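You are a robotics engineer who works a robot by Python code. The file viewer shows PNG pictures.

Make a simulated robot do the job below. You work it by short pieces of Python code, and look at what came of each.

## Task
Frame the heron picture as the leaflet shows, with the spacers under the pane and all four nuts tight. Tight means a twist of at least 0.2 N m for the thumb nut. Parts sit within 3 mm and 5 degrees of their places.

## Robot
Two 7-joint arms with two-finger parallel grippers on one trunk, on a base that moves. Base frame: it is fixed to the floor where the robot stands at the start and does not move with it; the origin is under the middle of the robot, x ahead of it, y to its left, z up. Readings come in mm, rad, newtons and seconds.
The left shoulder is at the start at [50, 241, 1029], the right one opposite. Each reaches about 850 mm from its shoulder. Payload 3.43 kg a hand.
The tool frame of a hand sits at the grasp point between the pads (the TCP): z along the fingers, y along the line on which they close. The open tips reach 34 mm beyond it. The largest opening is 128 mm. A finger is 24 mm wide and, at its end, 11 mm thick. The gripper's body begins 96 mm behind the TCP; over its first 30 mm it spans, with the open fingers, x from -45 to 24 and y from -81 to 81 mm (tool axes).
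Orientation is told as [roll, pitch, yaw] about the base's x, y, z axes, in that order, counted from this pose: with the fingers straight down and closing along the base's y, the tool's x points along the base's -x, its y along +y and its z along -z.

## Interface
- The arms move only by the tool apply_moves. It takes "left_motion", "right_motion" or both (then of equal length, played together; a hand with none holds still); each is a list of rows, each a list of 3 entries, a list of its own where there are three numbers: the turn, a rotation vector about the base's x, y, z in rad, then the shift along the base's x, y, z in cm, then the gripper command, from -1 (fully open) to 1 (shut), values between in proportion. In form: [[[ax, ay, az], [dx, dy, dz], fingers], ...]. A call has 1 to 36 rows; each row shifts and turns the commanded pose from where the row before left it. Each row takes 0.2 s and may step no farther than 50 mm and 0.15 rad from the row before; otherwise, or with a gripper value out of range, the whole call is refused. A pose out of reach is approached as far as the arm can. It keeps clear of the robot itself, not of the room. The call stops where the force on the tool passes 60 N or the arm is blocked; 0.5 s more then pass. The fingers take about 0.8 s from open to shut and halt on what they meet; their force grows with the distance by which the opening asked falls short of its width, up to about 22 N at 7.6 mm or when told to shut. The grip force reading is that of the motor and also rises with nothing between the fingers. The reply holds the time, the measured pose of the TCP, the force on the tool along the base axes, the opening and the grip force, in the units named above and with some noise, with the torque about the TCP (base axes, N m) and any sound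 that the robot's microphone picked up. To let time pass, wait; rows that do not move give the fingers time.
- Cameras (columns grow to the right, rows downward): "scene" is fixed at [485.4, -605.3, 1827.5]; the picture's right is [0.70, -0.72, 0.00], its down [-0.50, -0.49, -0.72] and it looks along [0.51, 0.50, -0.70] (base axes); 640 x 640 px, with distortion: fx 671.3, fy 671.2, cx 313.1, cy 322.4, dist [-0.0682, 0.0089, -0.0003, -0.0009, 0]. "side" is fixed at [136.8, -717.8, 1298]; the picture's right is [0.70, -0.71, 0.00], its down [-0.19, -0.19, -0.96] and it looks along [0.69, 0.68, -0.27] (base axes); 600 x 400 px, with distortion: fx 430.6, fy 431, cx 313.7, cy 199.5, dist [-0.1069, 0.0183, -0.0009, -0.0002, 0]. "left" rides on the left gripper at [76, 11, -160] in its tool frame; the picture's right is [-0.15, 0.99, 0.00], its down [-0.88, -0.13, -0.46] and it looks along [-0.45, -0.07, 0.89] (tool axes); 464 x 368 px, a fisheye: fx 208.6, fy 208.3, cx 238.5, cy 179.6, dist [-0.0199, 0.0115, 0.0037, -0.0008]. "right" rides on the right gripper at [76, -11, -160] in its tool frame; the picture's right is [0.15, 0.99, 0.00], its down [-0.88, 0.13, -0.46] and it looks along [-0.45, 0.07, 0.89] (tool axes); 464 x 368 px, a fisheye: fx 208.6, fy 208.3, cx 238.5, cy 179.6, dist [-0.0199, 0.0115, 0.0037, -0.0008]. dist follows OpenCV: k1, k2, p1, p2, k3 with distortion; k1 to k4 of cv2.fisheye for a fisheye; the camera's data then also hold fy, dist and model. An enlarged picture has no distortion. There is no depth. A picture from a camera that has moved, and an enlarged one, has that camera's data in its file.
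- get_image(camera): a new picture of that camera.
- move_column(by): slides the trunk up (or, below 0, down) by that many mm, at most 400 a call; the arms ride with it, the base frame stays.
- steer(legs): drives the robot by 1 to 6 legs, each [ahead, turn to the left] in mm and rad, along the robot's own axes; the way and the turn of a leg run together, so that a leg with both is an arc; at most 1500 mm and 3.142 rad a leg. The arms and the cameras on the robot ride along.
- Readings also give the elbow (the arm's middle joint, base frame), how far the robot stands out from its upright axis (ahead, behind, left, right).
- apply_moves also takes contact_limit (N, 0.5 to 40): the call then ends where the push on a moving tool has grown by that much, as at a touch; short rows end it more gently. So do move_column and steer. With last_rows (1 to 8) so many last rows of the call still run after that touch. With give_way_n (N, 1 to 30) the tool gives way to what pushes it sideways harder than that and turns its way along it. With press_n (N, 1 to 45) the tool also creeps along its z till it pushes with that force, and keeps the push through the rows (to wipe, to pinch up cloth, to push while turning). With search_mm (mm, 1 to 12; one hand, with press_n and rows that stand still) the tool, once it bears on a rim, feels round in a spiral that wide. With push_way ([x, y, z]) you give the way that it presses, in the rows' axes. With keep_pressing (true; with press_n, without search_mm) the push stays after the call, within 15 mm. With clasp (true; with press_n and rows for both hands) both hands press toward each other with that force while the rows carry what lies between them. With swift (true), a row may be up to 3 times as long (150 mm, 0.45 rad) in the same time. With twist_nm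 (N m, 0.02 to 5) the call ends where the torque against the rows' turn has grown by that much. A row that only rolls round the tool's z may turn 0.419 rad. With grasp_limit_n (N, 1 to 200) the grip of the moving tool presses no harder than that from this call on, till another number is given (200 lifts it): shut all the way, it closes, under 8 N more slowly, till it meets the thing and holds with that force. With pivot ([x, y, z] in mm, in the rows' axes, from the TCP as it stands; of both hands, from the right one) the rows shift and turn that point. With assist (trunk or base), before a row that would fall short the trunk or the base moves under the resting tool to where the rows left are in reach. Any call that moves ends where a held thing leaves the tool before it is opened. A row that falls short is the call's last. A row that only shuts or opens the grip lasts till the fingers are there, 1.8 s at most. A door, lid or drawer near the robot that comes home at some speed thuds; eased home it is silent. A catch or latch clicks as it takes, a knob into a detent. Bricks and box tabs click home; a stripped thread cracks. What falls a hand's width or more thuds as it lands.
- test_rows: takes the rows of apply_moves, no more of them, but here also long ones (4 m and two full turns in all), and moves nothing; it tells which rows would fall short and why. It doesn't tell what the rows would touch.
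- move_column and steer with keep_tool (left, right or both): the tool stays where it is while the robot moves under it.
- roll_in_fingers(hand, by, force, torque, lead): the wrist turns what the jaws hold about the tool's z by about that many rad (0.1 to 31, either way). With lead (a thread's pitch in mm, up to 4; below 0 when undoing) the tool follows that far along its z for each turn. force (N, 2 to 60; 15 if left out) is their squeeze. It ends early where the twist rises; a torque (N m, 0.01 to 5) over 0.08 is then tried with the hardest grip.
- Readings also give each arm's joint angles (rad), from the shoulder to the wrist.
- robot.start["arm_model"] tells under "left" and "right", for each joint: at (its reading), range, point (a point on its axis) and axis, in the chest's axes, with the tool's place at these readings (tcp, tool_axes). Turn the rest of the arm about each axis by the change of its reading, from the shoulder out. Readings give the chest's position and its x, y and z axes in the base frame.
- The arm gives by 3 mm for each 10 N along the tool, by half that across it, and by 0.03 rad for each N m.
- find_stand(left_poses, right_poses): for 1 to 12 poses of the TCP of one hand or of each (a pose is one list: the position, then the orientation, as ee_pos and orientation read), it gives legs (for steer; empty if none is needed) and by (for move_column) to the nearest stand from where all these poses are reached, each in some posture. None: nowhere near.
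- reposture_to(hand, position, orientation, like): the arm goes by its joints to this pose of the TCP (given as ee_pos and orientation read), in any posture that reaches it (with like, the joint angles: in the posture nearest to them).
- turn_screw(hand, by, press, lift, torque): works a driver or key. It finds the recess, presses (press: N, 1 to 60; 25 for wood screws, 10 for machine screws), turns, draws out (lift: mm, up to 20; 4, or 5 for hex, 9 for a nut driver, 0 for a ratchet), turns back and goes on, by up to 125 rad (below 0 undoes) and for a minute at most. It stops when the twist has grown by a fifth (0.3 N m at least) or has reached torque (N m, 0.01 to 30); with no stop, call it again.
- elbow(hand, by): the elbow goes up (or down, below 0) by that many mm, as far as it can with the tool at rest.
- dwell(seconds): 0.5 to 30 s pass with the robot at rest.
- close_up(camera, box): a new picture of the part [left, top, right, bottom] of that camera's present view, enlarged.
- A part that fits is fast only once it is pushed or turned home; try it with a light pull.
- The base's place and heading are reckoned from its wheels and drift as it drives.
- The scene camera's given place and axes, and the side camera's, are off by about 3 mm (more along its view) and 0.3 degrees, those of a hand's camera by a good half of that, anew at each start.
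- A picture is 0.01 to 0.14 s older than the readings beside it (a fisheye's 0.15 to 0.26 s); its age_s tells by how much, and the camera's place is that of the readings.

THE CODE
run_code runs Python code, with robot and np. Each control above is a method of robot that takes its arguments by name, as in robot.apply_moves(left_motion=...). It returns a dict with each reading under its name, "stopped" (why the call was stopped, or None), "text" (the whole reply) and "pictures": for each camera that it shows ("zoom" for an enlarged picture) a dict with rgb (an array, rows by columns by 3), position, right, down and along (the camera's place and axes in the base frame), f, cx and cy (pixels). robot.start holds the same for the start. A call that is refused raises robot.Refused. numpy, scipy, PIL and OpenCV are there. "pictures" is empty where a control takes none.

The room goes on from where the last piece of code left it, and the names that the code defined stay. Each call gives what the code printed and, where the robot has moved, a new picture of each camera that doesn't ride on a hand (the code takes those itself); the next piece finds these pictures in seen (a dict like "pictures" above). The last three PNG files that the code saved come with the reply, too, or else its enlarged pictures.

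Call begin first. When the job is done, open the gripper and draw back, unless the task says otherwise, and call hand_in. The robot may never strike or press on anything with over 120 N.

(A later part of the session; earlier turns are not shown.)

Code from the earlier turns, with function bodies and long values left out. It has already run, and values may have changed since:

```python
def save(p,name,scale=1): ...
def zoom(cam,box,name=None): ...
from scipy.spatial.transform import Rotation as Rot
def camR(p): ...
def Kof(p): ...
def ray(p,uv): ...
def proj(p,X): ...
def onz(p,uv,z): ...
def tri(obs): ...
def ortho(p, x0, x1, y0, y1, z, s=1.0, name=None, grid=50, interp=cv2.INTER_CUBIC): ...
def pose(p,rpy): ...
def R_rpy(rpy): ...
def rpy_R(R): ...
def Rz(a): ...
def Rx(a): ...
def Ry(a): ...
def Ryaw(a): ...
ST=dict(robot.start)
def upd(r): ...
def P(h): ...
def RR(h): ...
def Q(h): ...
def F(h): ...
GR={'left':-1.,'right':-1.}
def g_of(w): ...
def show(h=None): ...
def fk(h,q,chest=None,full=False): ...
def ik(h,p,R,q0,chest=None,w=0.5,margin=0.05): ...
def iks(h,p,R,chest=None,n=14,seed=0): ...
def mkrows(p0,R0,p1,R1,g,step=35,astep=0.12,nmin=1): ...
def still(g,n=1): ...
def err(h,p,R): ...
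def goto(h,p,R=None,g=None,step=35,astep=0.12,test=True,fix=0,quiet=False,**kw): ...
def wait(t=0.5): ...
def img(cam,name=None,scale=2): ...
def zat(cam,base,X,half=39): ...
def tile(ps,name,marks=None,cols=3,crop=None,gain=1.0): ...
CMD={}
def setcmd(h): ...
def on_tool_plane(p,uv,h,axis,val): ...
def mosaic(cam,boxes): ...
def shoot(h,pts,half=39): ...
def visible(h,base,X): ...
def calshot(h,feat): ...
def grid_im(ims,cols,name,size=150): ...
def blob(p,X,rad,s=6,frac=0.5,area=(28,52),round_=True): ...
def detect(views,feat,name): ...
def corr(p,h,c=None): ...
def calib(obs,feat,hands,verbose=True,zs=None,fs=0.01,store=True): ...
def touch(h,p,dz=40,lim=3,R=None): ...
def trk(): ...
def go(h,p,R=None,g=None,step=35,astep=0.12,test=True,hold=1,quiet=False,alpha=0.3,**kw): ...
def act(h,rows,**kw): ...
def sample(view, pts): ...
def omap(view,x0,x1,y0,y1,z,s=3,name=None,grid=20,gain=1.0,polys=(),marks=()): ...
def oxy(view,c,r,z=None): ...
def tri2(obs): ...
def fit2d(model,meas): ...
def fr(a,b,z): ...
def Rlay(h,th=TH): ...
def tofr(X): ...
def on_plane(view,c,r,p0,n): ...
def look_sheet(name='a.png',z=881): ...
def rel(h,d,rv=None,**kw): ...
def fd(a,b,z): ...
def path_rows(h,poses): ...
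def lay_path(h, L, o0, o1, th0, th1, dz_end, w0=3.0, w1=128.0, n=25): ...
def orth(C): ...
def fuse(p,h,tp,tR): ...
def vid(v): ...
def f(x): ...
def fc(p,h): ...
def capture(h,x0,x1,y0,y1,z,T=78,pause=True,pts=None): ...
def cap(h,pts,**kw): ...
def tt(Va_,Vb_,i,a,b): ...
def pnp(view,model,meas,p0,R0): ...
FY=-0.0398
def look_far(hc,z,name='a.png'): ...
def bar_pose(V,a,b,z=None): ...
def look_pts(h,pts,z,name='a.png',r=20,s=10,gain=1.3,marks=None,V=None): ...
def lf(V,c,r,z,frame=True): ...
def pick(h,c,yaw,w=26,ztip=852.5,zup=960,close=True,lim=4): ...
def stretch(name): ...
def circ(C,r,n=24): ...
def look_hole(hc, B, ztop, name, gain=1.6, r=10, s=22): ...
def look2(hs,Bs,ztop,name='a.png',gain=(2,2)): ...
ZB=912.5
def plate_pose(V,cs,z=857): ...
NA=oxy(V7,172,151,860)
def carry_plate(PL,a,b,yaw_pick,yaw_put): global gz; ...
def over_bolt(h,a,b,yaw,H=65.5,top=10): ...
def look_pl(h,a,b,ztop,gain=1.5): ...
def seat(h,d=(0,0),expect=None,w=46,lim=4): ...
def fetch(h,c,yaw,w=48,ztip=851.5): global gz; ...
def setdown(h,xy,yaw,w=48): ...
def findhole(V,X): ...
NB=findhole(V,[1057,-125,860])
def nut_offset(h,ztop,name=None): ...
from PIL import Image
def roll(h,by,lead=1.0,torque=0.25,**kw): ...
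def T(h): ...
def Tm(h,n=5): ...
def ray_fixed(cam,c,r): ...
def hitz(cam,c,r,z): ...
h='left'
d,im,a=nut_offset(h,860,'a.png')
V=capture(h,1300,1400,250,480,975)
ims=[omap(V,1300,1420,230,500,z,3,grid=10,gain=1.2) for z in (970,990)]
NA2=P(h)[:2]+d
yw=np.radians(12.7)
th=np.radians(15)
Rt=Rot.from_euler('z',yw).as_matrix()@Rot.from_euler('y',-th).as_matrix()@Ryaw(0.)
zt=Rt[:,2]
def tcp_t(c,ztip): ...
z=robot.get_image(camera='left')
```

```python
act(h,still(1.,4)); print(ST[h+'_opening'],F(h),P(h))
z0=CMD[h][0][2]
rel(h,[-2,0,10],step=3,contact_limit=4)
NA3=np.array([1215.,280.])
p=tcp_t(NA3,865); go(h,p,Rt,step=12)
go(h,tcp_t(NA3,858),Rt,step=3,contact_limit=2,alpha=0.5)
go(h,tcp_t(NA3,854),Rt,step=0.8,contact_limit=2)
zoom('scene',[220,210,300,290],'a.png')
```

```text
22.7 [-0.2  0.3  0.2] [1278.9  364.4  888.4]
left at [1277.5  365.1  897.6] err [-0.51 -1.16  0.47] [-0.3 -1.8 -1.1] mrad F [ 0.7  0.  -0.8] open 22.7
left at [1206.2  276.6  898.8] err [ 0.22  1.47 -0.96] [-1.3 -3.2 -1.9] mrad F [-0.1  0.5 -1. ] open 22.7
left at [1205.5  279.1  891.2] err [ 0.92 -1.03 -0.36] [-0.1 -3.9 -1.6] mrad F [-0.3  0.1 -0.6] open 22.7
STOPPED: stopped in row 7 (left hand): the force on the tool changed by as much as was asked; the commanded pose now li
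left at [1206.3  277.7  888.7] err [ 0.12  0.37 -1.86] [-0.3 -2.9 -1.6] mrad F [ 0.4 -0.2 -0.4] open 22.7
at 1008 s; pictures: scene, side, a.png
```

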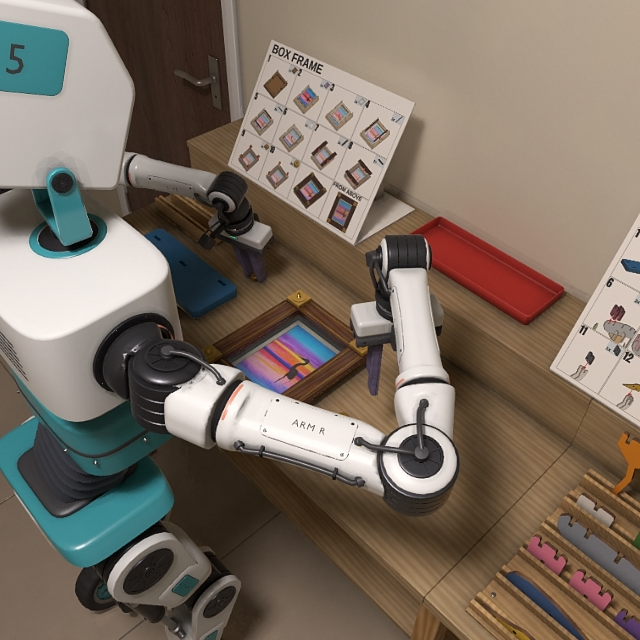

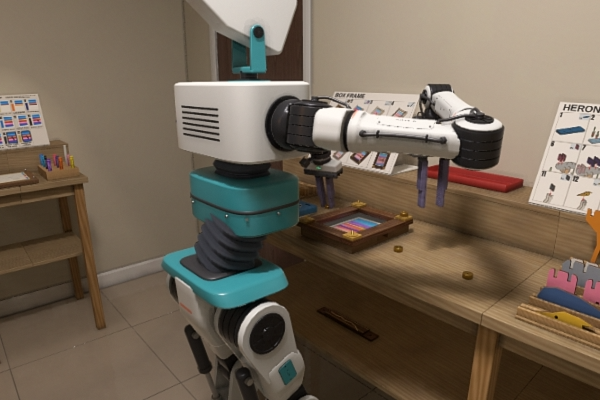

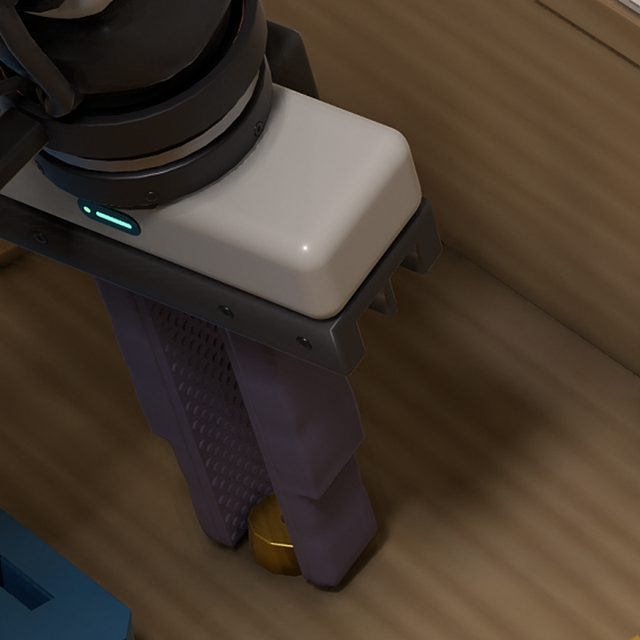

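```python
act(h,still(g_of(38),4)); setcmd(h)
rel(h,[-5,0,35],step=10,quiet=True)
yawA=np.radians(102.7)
go(h,[NA3[0],NA3[1],950],Ryaw(yawA),quiet=True)
pick(h,NA3,yawA,w=38,ztip=852,close=False,zup=940)
d,im,a=nut_offset(h,860,'a.png'); print(d,a,Q(h))
```

```text
left at [1215.4  281.   886.3] err [-0.4 -1.  -0.3] [ 4.4  3.1 -4.6] mrad F [ 0.2  0.5 -0.5] open 38.5
None 0 [ 1.16  0.56 -1.23  1.52 -1.92  1.66 -0.42]
at 1019 s; pictures: scene, side, a.png
```

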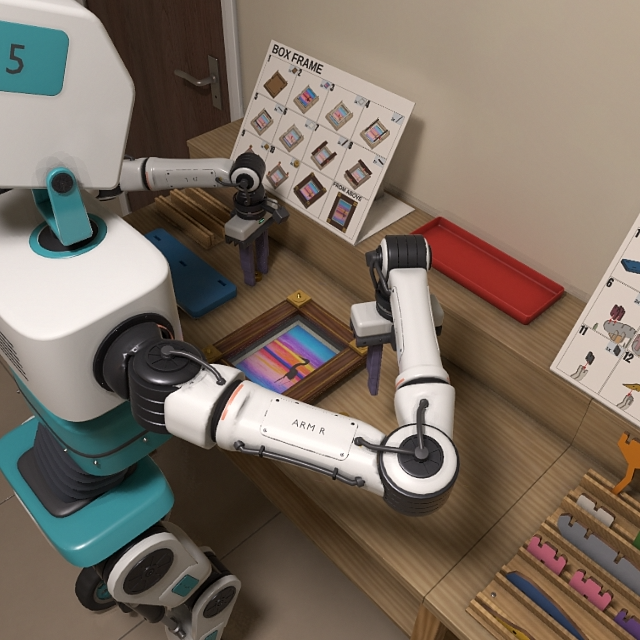

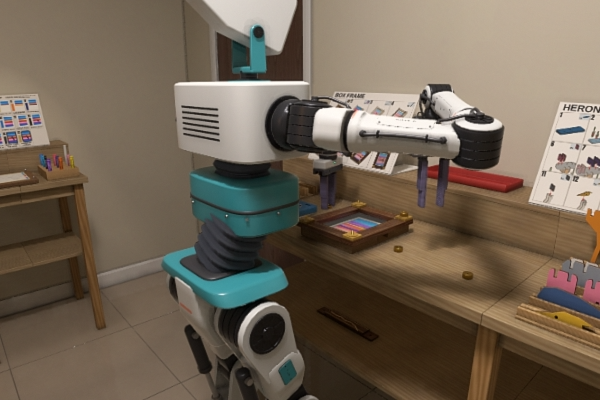

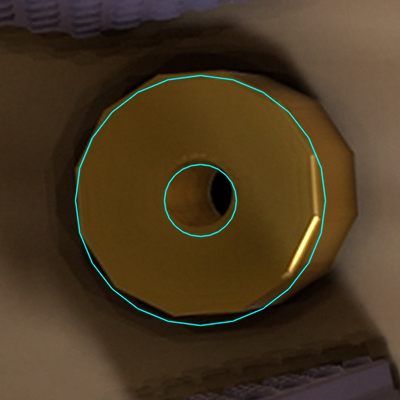

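```python
act(h,still(1.,4)); print(ST[h+'_opening'],F(h),P(h))
gz=0.5*(P(h)[2]+CMD[h][0][2]); print(gz)
d,im0,a=nut_offset(h,860,'b.png'); print(d)
rel(h,[0,0,25],step=8,quiet=True); rel(h,[0,0,70],step=20,quiet=True)
V=over_bolt(h,115,90,np.pi/2,H=65)
zoom('scene',[275,275,325,315],'c.png')
```

```text
22.7 [-0.6  0.7  1. ] [1215.4  280.9  886.6]
886.345
None
left at [1197.5  126.3  950.3] err [0.09 1.88 1.05] [ 1.3  2.7 -1.6] mrad F [-0.3 -0.2 -0.3] open 22.7
[ 1.38  0.2  -1.35  1.37 -1.79  1.7  -0.42]
left cam [1180.38   50.68 1109.85] bolt-top shift px (col,row) if aligned [108.  24.]
at 1028 s; pictures: scene, side, b.png, a.png, c.png
```

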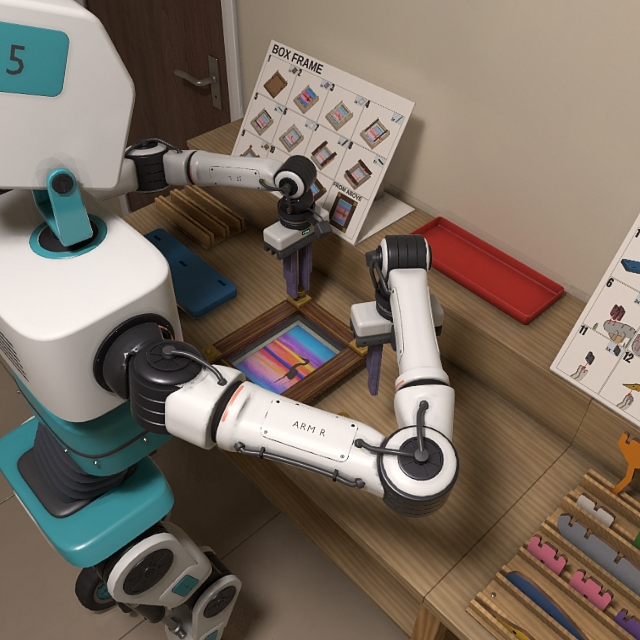

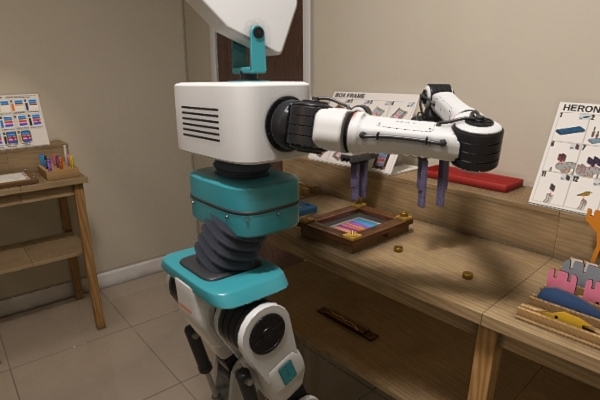

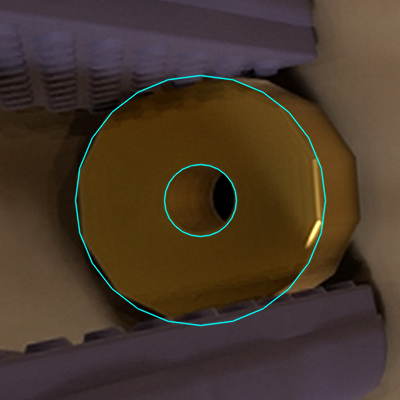

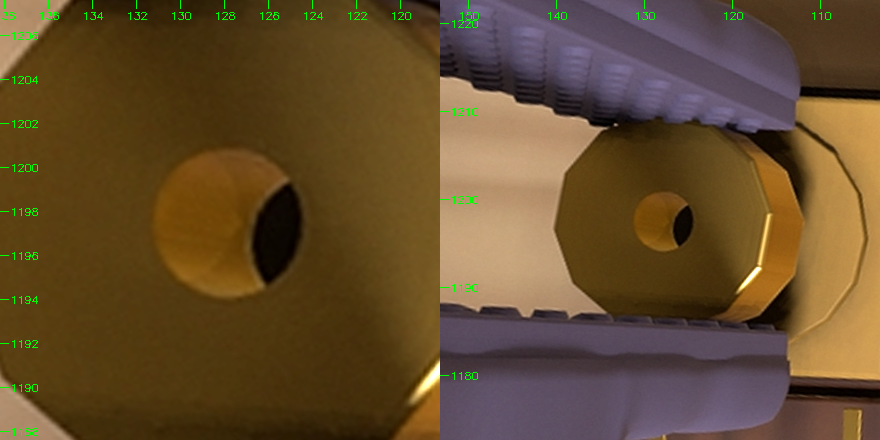

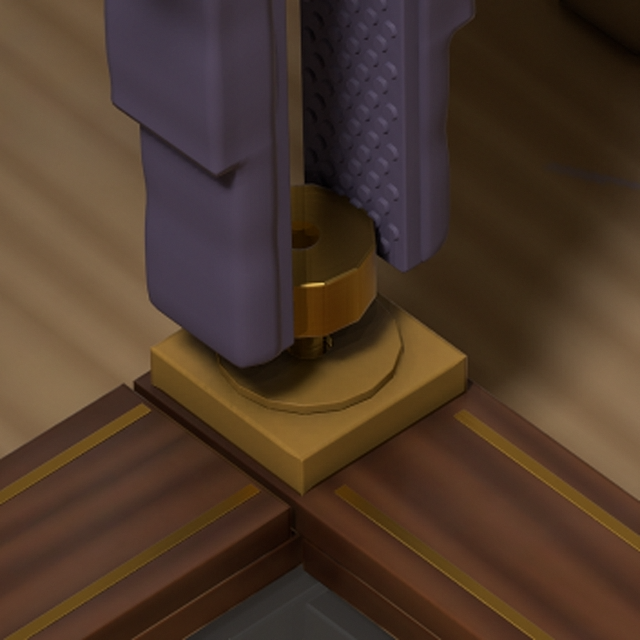

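```python
r=rel(h,[0.3,0.2,-10],step=0.7,contact_limit=3)
print('height',P(h)[2]-gz)
zoom('scene',[275,275,325,315],'c.png')
```

```text
STOPPED: stopped in row 13 (left hand): the force on the tool changed by as much as was asked; the commanded pose now l
left at [1197.   126.6  942.7] err [ 0.84  0.84 -1.88] [ 0.7  1.4 -0.8] mrad F [-0.7 -1.4  0.5] open 22.7
height 56.35500000000002
at 1031 s; pictures: scene, side, c.png
```

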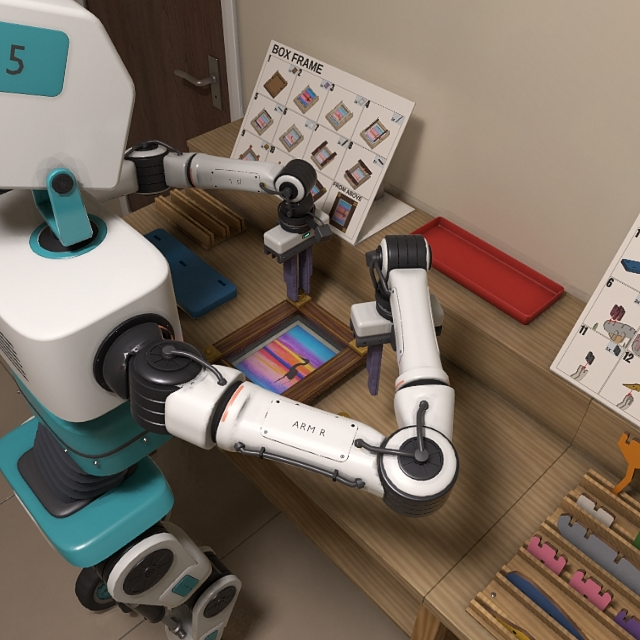

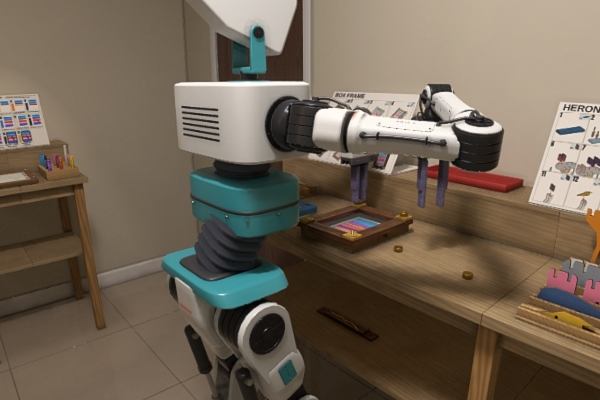

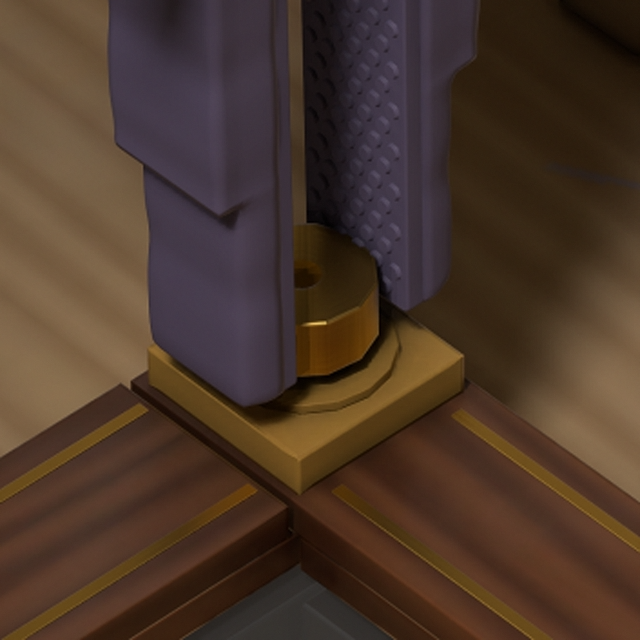

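```python
r=roll('left',18.85,lead=1.0,torque=0.25)
zoom('scene',[275,275,325,315],'c.png')
```

```text
> time: 1096.7
  > fingers rolled: 18.85
  > strokes: 8
left p [1197.   127.7  939.7] rpy [-0.012, -0.008, 1.529] F [ 0.  -0.1  1. ] T [0.04, 0.02, 0.0] open 35.5 gf 0.0 q [ 1.48  0.2  -1.53  1.37 -1.68  1.58 -0.41] elb [1068.7, 400.1, 1172.7]
at 1097 s; pictures: scene, side, c.png
```

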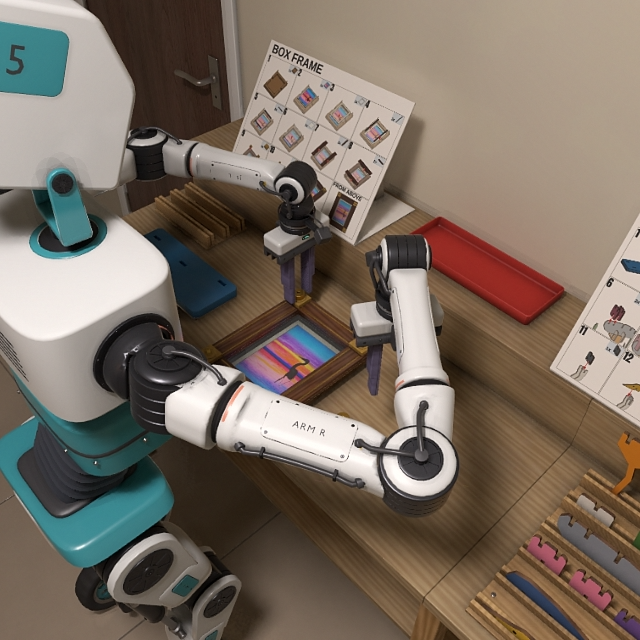

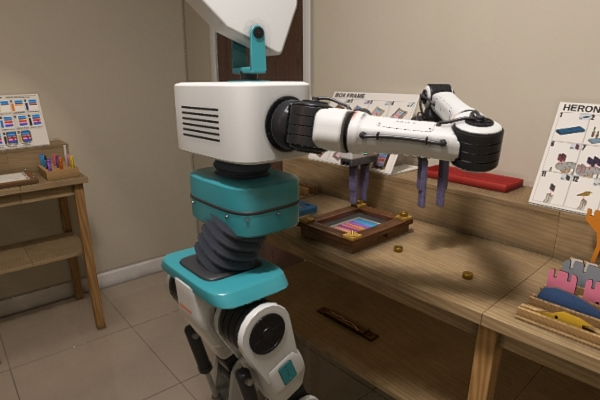

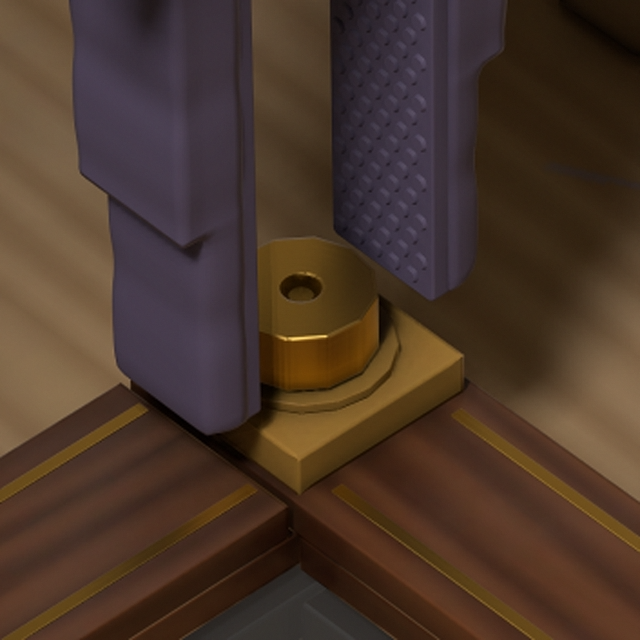

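```python
go(h,[1197.3,127.6,939.7],Ryaw(1.53),step=2,alpha=0.5,contact_limit=3)
r=roll('left',9,lead=1.0,torque=0.33)
zoom('scene',[275,275,325,315],'c.png')
```

```text
left at [1197.3  127.9  939.7] err [ 0.  -0.3  0. ] [-0.9  3.  -8. ] mrad F [-0.8  0.1  0. ] open 35.5
STOPPED it turns too hard, or the strokes slip, at about 0.29 N m
  > time: 1131.9
  > fingers rolled: 5.847
  > strokes: 5
  > stopped: it turns too hard, or the strokes slip, at about 0.29 N m
left p [1197.4  127.3  939.4] rpy [-0.001, -0.006, 1.271] F [ 0.1 -0.4 -0.4] T [0.0, 0.0, -0.01] open 36.2 gf 0.1 q [ 1.49  0.2  -1.55  1.36 -1.65  1.57 -0.67] elb [1068.8, 398.7, 1181.4]
at 1132 s; pictures: scene, side, c.png
```

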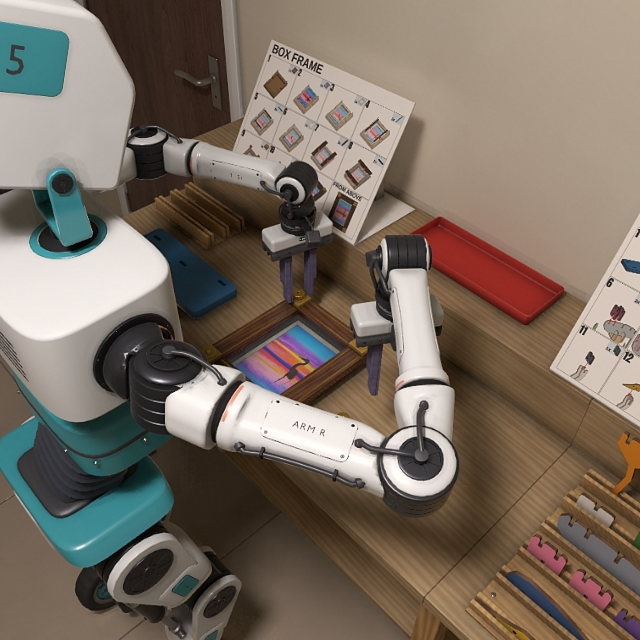

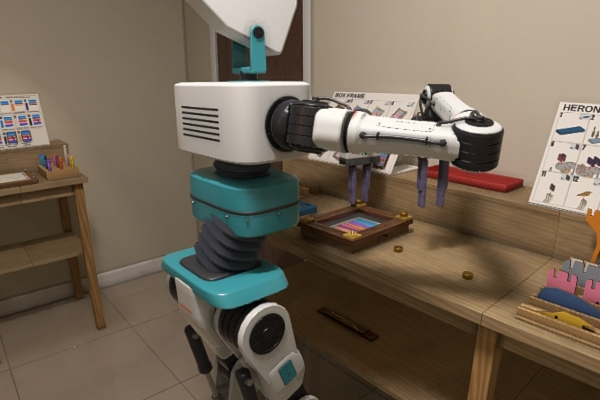

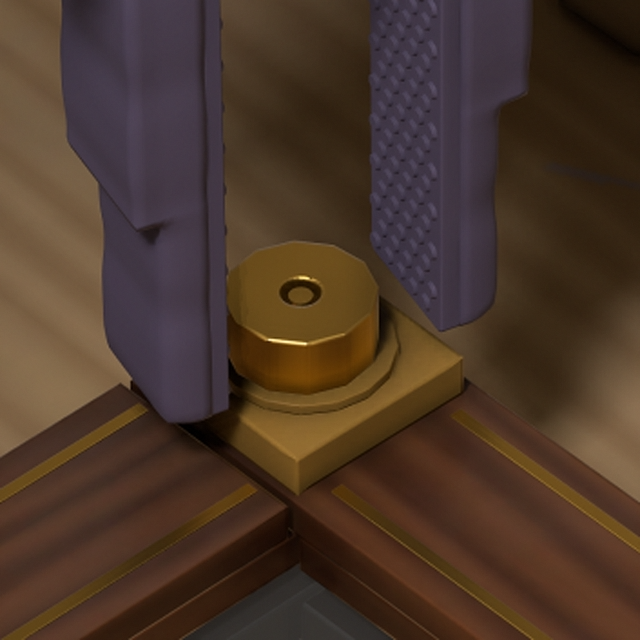

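```python
p0=zoom('scene',[288,285,312,309])['rgb']
act(h,still(1.,6)); show(h)
r=act(h,[[[0,0,-0.03],[0,0,0],1.]]*6); print(T(h),ST[h+'_orientation'],ST[h+'_opening'])
act(h,still(g_of(38),4)); setcmd(h)
p1=zoom('scene',[288,285,312,309])['rgb']
Image.fromarray(np.hstack([p0,p1])).save('a.png')
```

```text
left p [1197.4  127.3  939.5] rpy [-0.001, -0.006, 1.271] F [0.4 0.5 0. ] T [0.01, -0.01, 0.0] open 22.5 gf 21.6 q [ 1.49  0.2  -1.55  1.36 -1.65  1.57 -0.67] elb [1068.8, 398.7, 1181.4]
[-0.03 -0.02  0.32] [0.0, -0.006, 1.099] 22.6
at 1137 s; pictures: scene, side, a.png
```

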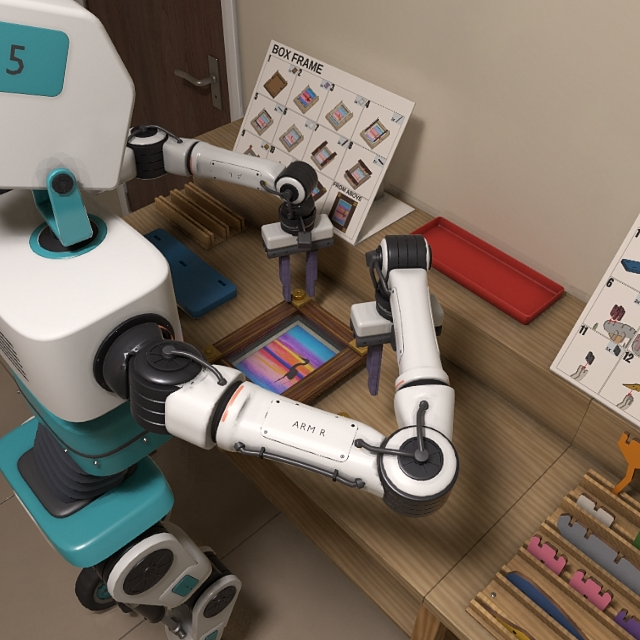

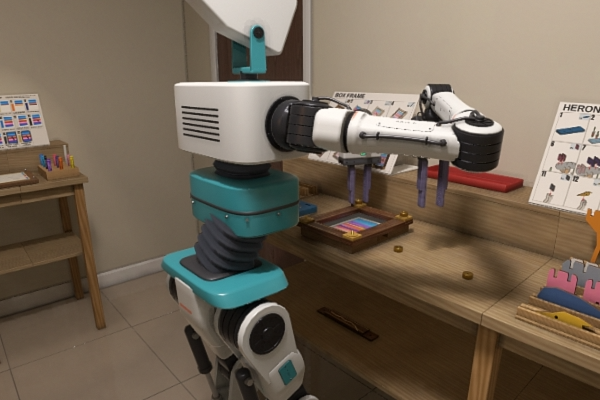

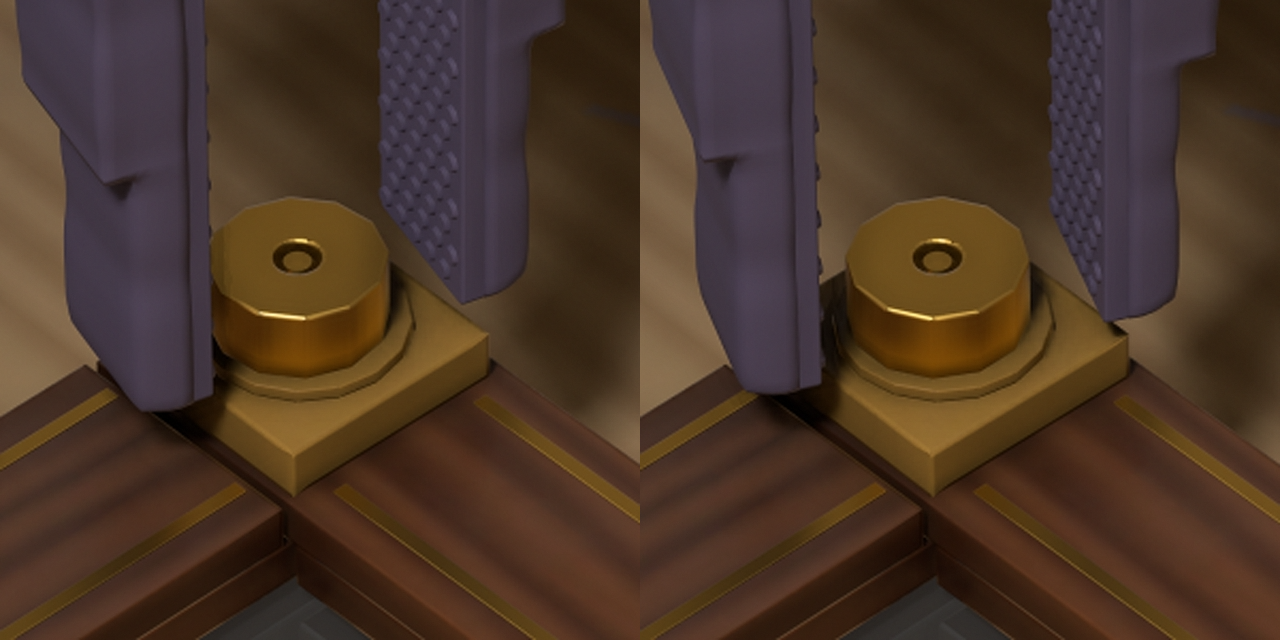

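```python
rel('left',[0,0,30],step=10,quiet=True); rel('left',[0,0,70],quiet=True)
go('left',[1120,500,1050],Ryaw(np.pi/2))
r=robot.steer(legs=[[-60,0]]); upd(r); setcmd('left'); setcmd('right')
print(r['robot x, y, heading'],r['stopped']); show('left'); show('right')
h='right'
go(h,fr(-60,-60,1010),Ryaw(np.pi+FY)); print(Q(h))
pts=[fr(-115,90,ZB),fr(-115,-90,ZB)]
V=look_pts(h,pts,ZB,'a.png',r=25,s=10)
print(pts)
```

```text
left at [1121.1  500.5 1051.4] err [-1.1 -0.5 -1.4] [-1.  -0.  -2.2] mrad F [0.1 0.5 0.3] open 38.9
[642.1, 133.3, -0.041] None
left p [1060.5  503.  1053. ] rpy [-0.001, -0.004, 1.573] F [-0.9 -0.5  0.3] T [-0.03, -0.03, 0.01] open 38.9 gf 0.1 q [ 1.6   1.29 -1.33  1.88 -1.49  1.82 -0.93] elb [817.5, 658.2, 1210.7]
right p [1018.6 -197.2 1020.3] rpy [-0.003, -0.006, -2.166] F [0.  0.4 0.6] T [-0.01, 0.04, -0.01] open 39.6 gf 0.0 q [ 1.39  1.18 -1.18  2.04 -1.53  1.81 -0.16] elb [805.4, -395.0, 1186.9]
right at [1015.5  -12.6 1008.9] err [ 1.26 -2.13  1.1 ] [1.1 3.  0.8] mrad F [-0.3  0.7 -0.4] open 39.6
[ 1.46  0.65 -1.31  2.05 -1.57  1.78  1.39]
[array([967.77, 137.34, 912.5 ]), array([960.61, -42.52, 912.5 ])]
at 1146 s; pictures: scene, side, a.png
```

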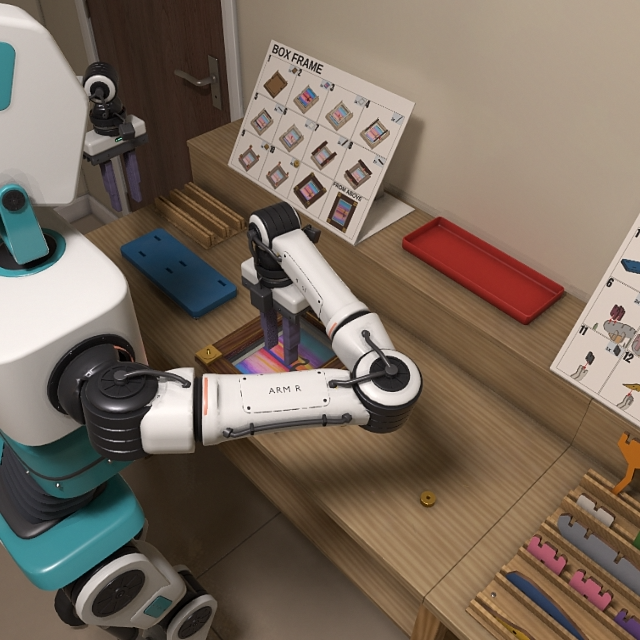

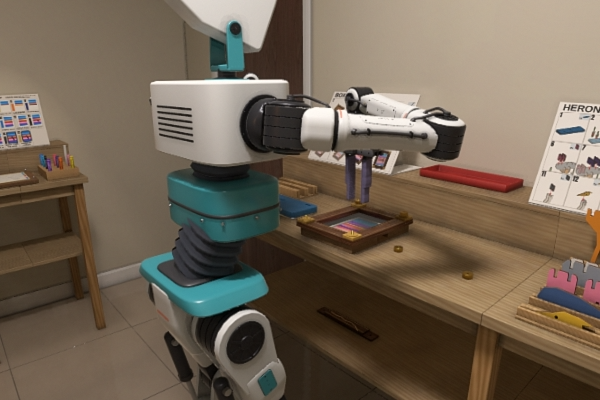

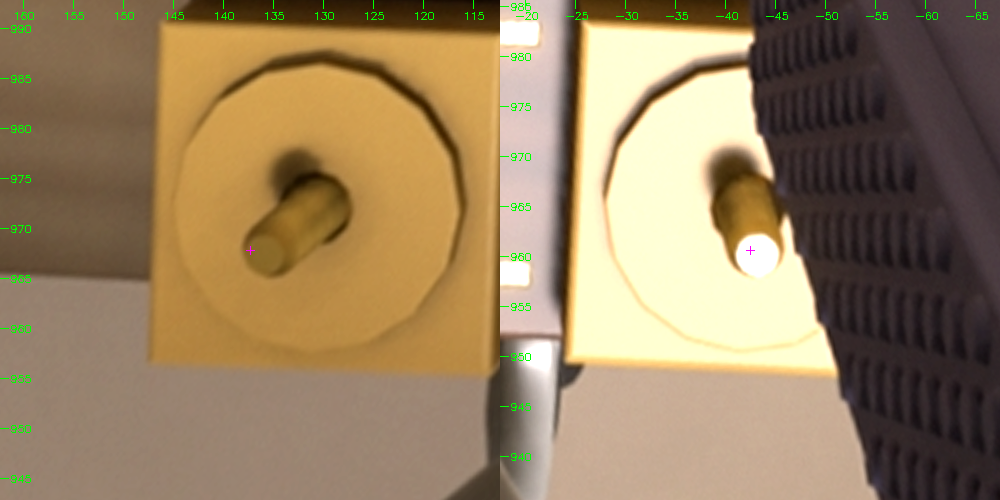

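```python
ims=[]
for (a,b) in [(-115,90),(-115,-90)]:
    go(h,fr(a,b,985),Ryaw(-np.pi/2+FY),quiet=True)
    go(h,fr(a,b,960),step=8,alpha=0.5); print(Q(h))
    C=fr(a,b,ZB); V=cap(h,[C])
    ims.append(omap(V,C[0]-12,C[0]+12,C[1]-12,C[1]+12,ZB,20,grid=2,gain=1.2,marks=[C]))
    for sgn in (1,-1):
        t=robot.test_rows(right_motion=[[[0,0,sgn*0.3],[0,0,0],GR[h]]]*5); print(sgn,t['text'][:160])
    rel(h,[0,0,25],quiet=True)
Image.fromarray(np.hstack(ims)).save('b.png')
go(h,[NB[0],NB[1],985],Ryaw(-np.pi/2),g=g_of(38),quiet=True)
go(h,[NB[0],NB[1],945],step=15)
d,im,a=nut_offset(h,860,'a.png'); print(d,a,Q(h))
```

```text
right at [967.5 137.2 959.3] err [0.27 0.14 0.7 ] [ 1.2 -4.9  1.6] mrad F [-0.3  0.1 -0.7] open 39.6
[ 1.45  0.19 -1.49  1.93 -1.66  1.67  0.16]
1 every row is in reach
-1 every row is in reach
right at [960.4 -42.9 961.3] err [ 0.21  0.38 -1.3 ] [-1.5  0.2  0.3] mrad F [-0.6  0.1  0. ] open 39.6
[ 1.39  0.83 -1.41  2.29 -1.64  1.67 -0.12]
1 every row is in reach
-1 every row is in reach
right at [1057.5 -124.6  944.1] err [-0.8  -0.51  0.9 ] [0.7 2.1 2.2] mrad F [0.3 0.5 0.2] open 37.6
None 0 [ 1.35  0.94 -1.38  1.94 -1.69  1.63 -0.62]
at 1159 s; pictures: scene, side, b.png, a.png
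```

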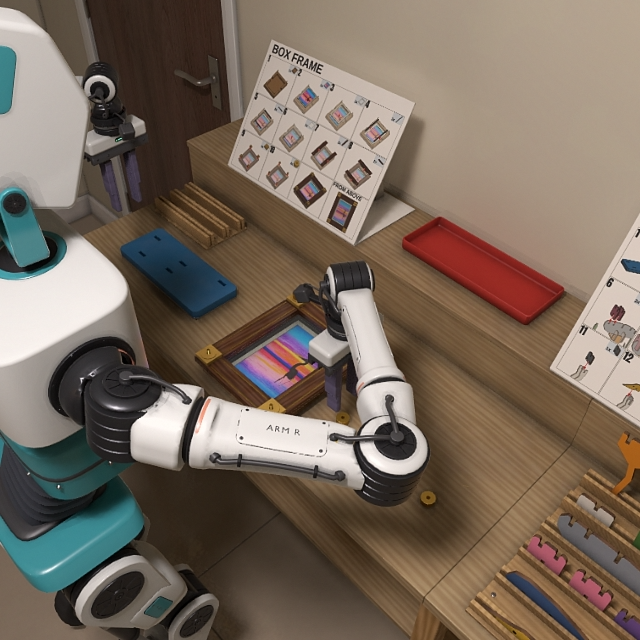

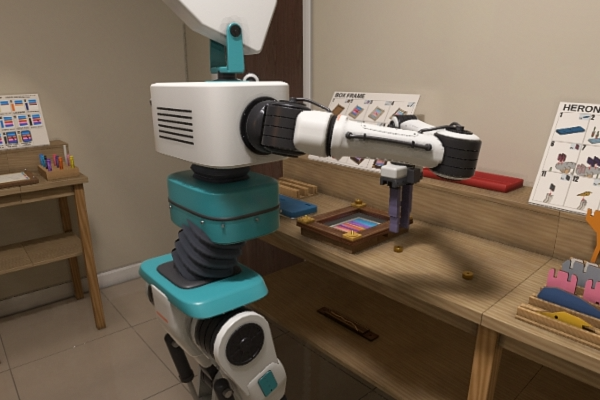

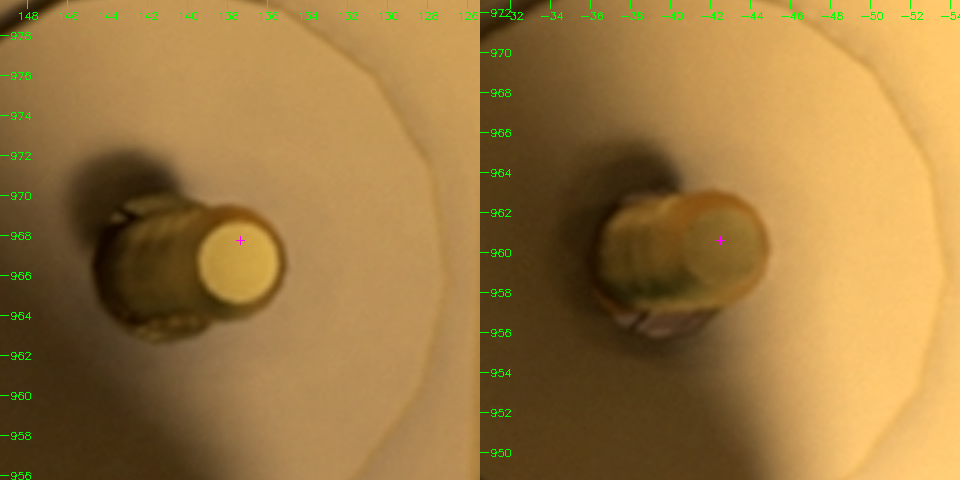

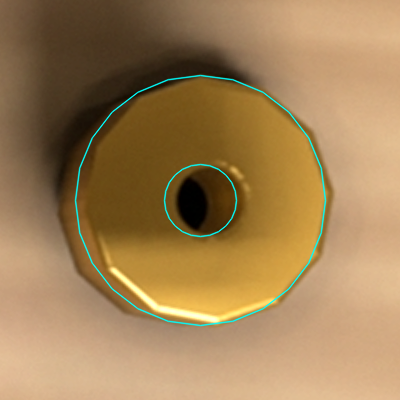

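```python
BLb=np.array([966.6,137.4]); BRb=np.array([960.2,-42.7])
NB2=np.array([1057.6,-125.7]); yawB=np.radians(-93.6)
pick(h,NB2,yawB,w=38,ztip=852,close=False,zup=940)
d,im,a=nut_offset(h,860,'a.png'); print(d,a,Q(h))
```

```text
right at [1057.9 -123.4  886.6] err [-0.3 -2.3 -0.6] [ 2.1  0.9 -0.6] mrad F [-0.1 -0.2  0.2] open 37.6
None 0 [ 1.29  0.93 -1.47  1.91 -1.77  1.51 -0.57]
at 1165 s; pictures: scene, side, a.png
```

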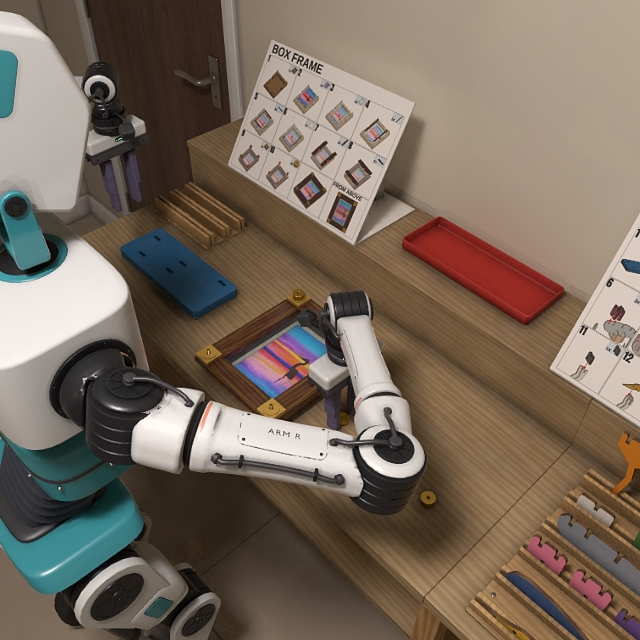

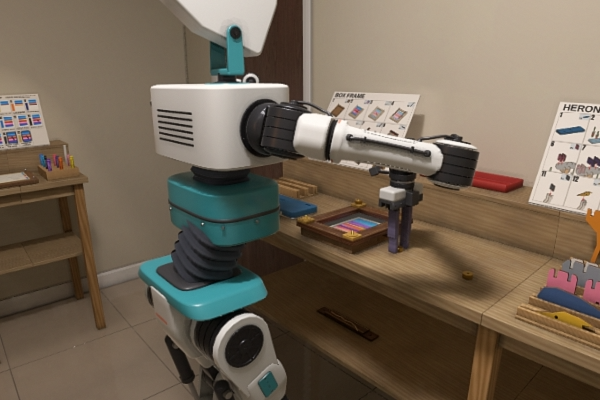

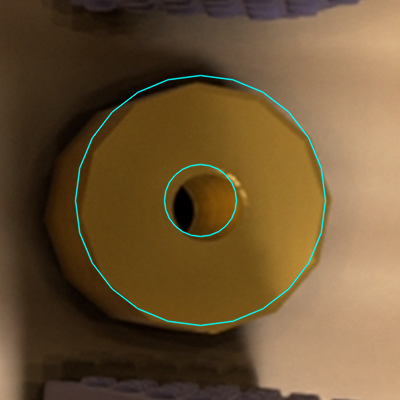

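```python
rel(h,[-0.7,-0.7,0],quiet=True)
act(h,still(1.,4)); print(ST[h+'_opening'],F(h),P(h))
gz=0.5*(P(h)[2]+CMD[h][0][2]); print(gz)
d,im0,a=nut_offset(h,860,'b.png'); print(d)
rel(h,[0,0,25],step=8,quiet=True); rel(h,[0,0,70],step=20,quiet=True)
ab=tofr(np.r_[BLb,900]); print(ab)
V=over_bolt(h,ab[0],ab[1],-np.pi/2,H=65)
zoom('scene',[185,335,235,375],'c.png')
```

```text
23.8 [-0.2  0.   0.3] [1057.6 -125.8  885.4]
885.79
None
[-116.17   90.02  900.  ]
right at [966.8 137.3 950.6] err [-0.2   0.1   0.19] [-0.7  0.7 -0.5] mrad F [-0.2 -0.1  0. ] open 23.8
[ 1.44  0.19 -1.5   1.94 -1.68  1.66  0.17]
right cam [ 957.65  213.3  1110.08] bolt-top shift px (col,row) if aligned [-105.6   12.5]
at 1175 s; pictures: scene, side, b.png, a.png, c.png
```

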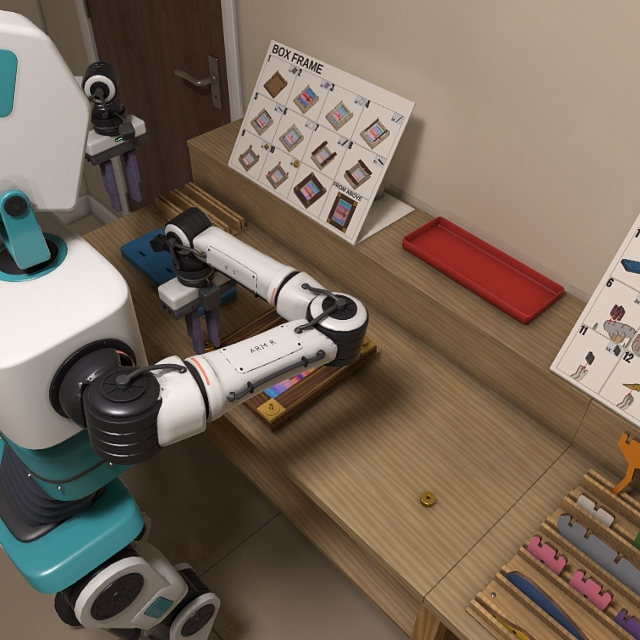

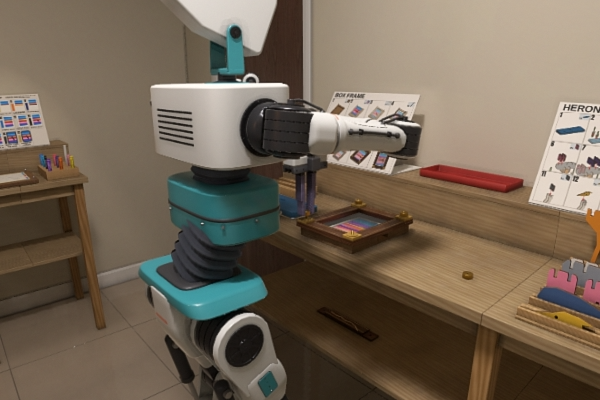

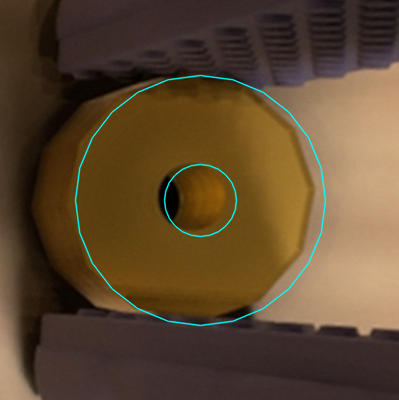

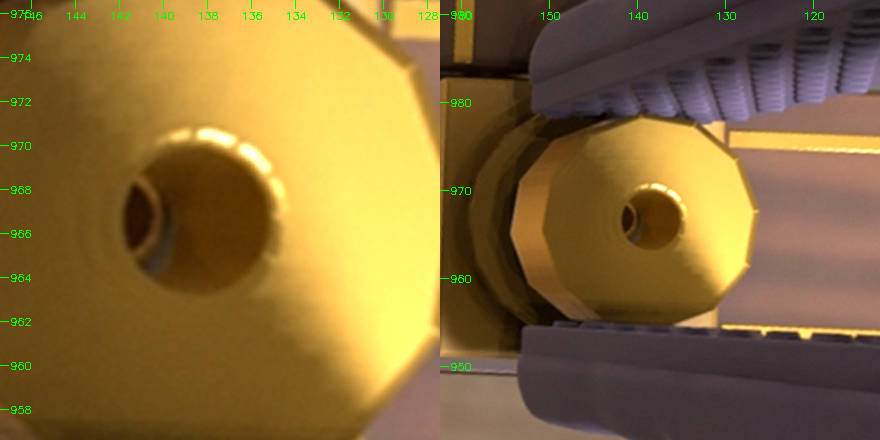

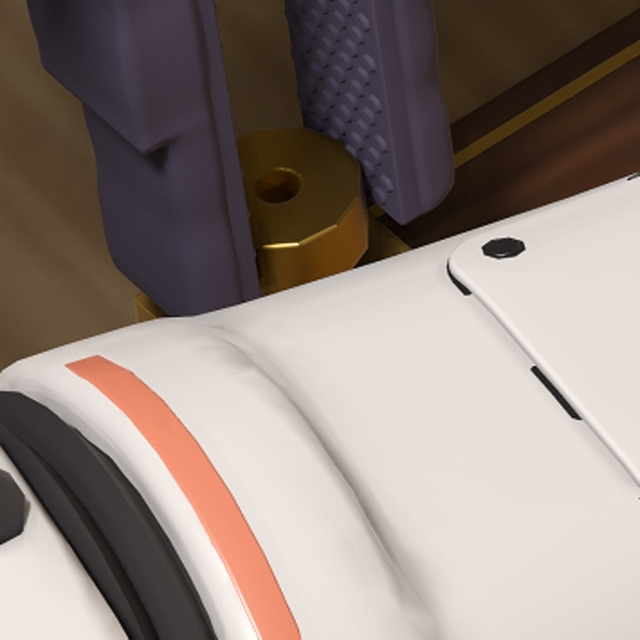

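```python
rel(h,[-0.1,-1.0,0],quiet=True)
r=rel(h,[0,0,-10],step=0.7,contact_limit=3)
print('height',P(h)[2]-gz)
zoom('side',[292,207,322,227],'c.png')
```

```text
STOPPED: stopped in row 14 (right hand): the force on the tool changed by as much as was asked; the commanded pose now 
right at [966.6 136.6 943.1] err [ 0.   -0.25 -2.41] [-0.3  1.4  1.7] mrad F [-0.2 -0.6 -0.6] open 23.6
height 57.31000000000006
at 1179 s; pictures: scene, side, c.png
```

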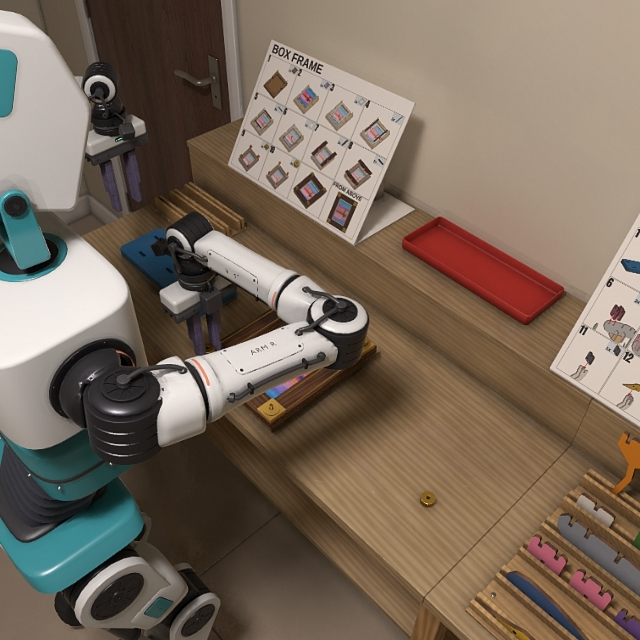

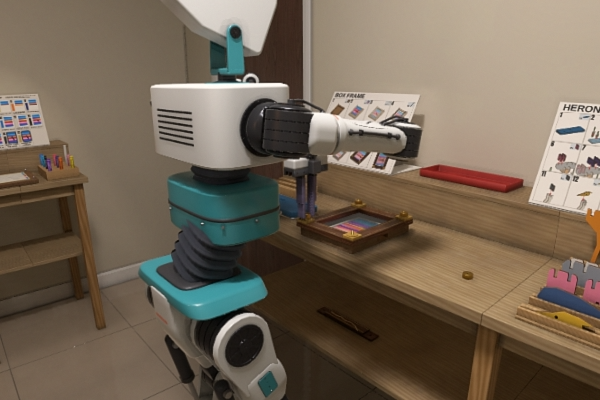

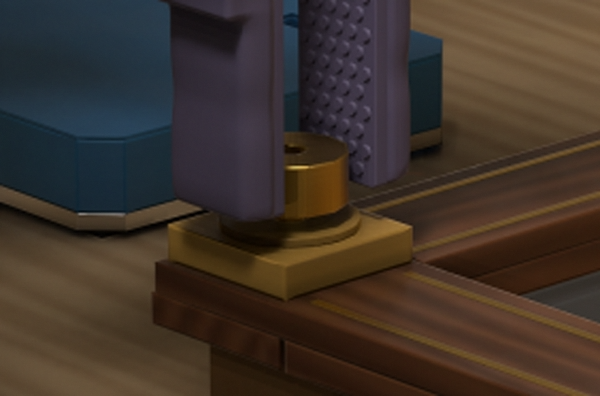

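```python
act(h,[[[0,0,-0.1],[0,0,-0.012],1.]]*6+still(1.,1),pivot=[0,0.9,0],contact_limit=5); show(h)
act(h,still(g_of(34),3)); setcmd(h)
go(h,[BLb[0],BLb[1],942.3],Ryaw(-np.pi/2),step=2,alpha=0.5)
r=roll(h,18.85,lead=1.0,torque=0.25)
zoom('side',[292,207,322,227],'c.png')
```

```text
right p [966.2 136.8 943. ] rpy [0.004, 0.004, -2.207] F [-1.9  1.9 -0.2] T [0.02, 0.03, 0.04] open 23.6 gf 22.3 q [ 1.41  0.19 -1.49  1.94 -1.71  1.67  0.76] elb [985.9, -164.2, 1148.1]
right at [966.9 136.2 942.7] err [-0.3  1.2 -0.4] [ 8.  -2.   2.2] mrad F [-0.2  0.7  0.1] open 33.6
  > time: 1244.0
  > fingers rolled: 18.326
  > strokes: 7
right p [967.3 135.8 940.2] rpy [-0.004, -0.001, 2.088] F [0.9 0.  0. ] T [0.03, 0.01, -0.05] open 38.2 gf 0.0 q [ 1.34  0.19 -1.44  1.94 -1.76  1.73  2.73] elb [980.1, -160.9, 1130.3]
at 1244 s; pictures: scene, side, c.png
```

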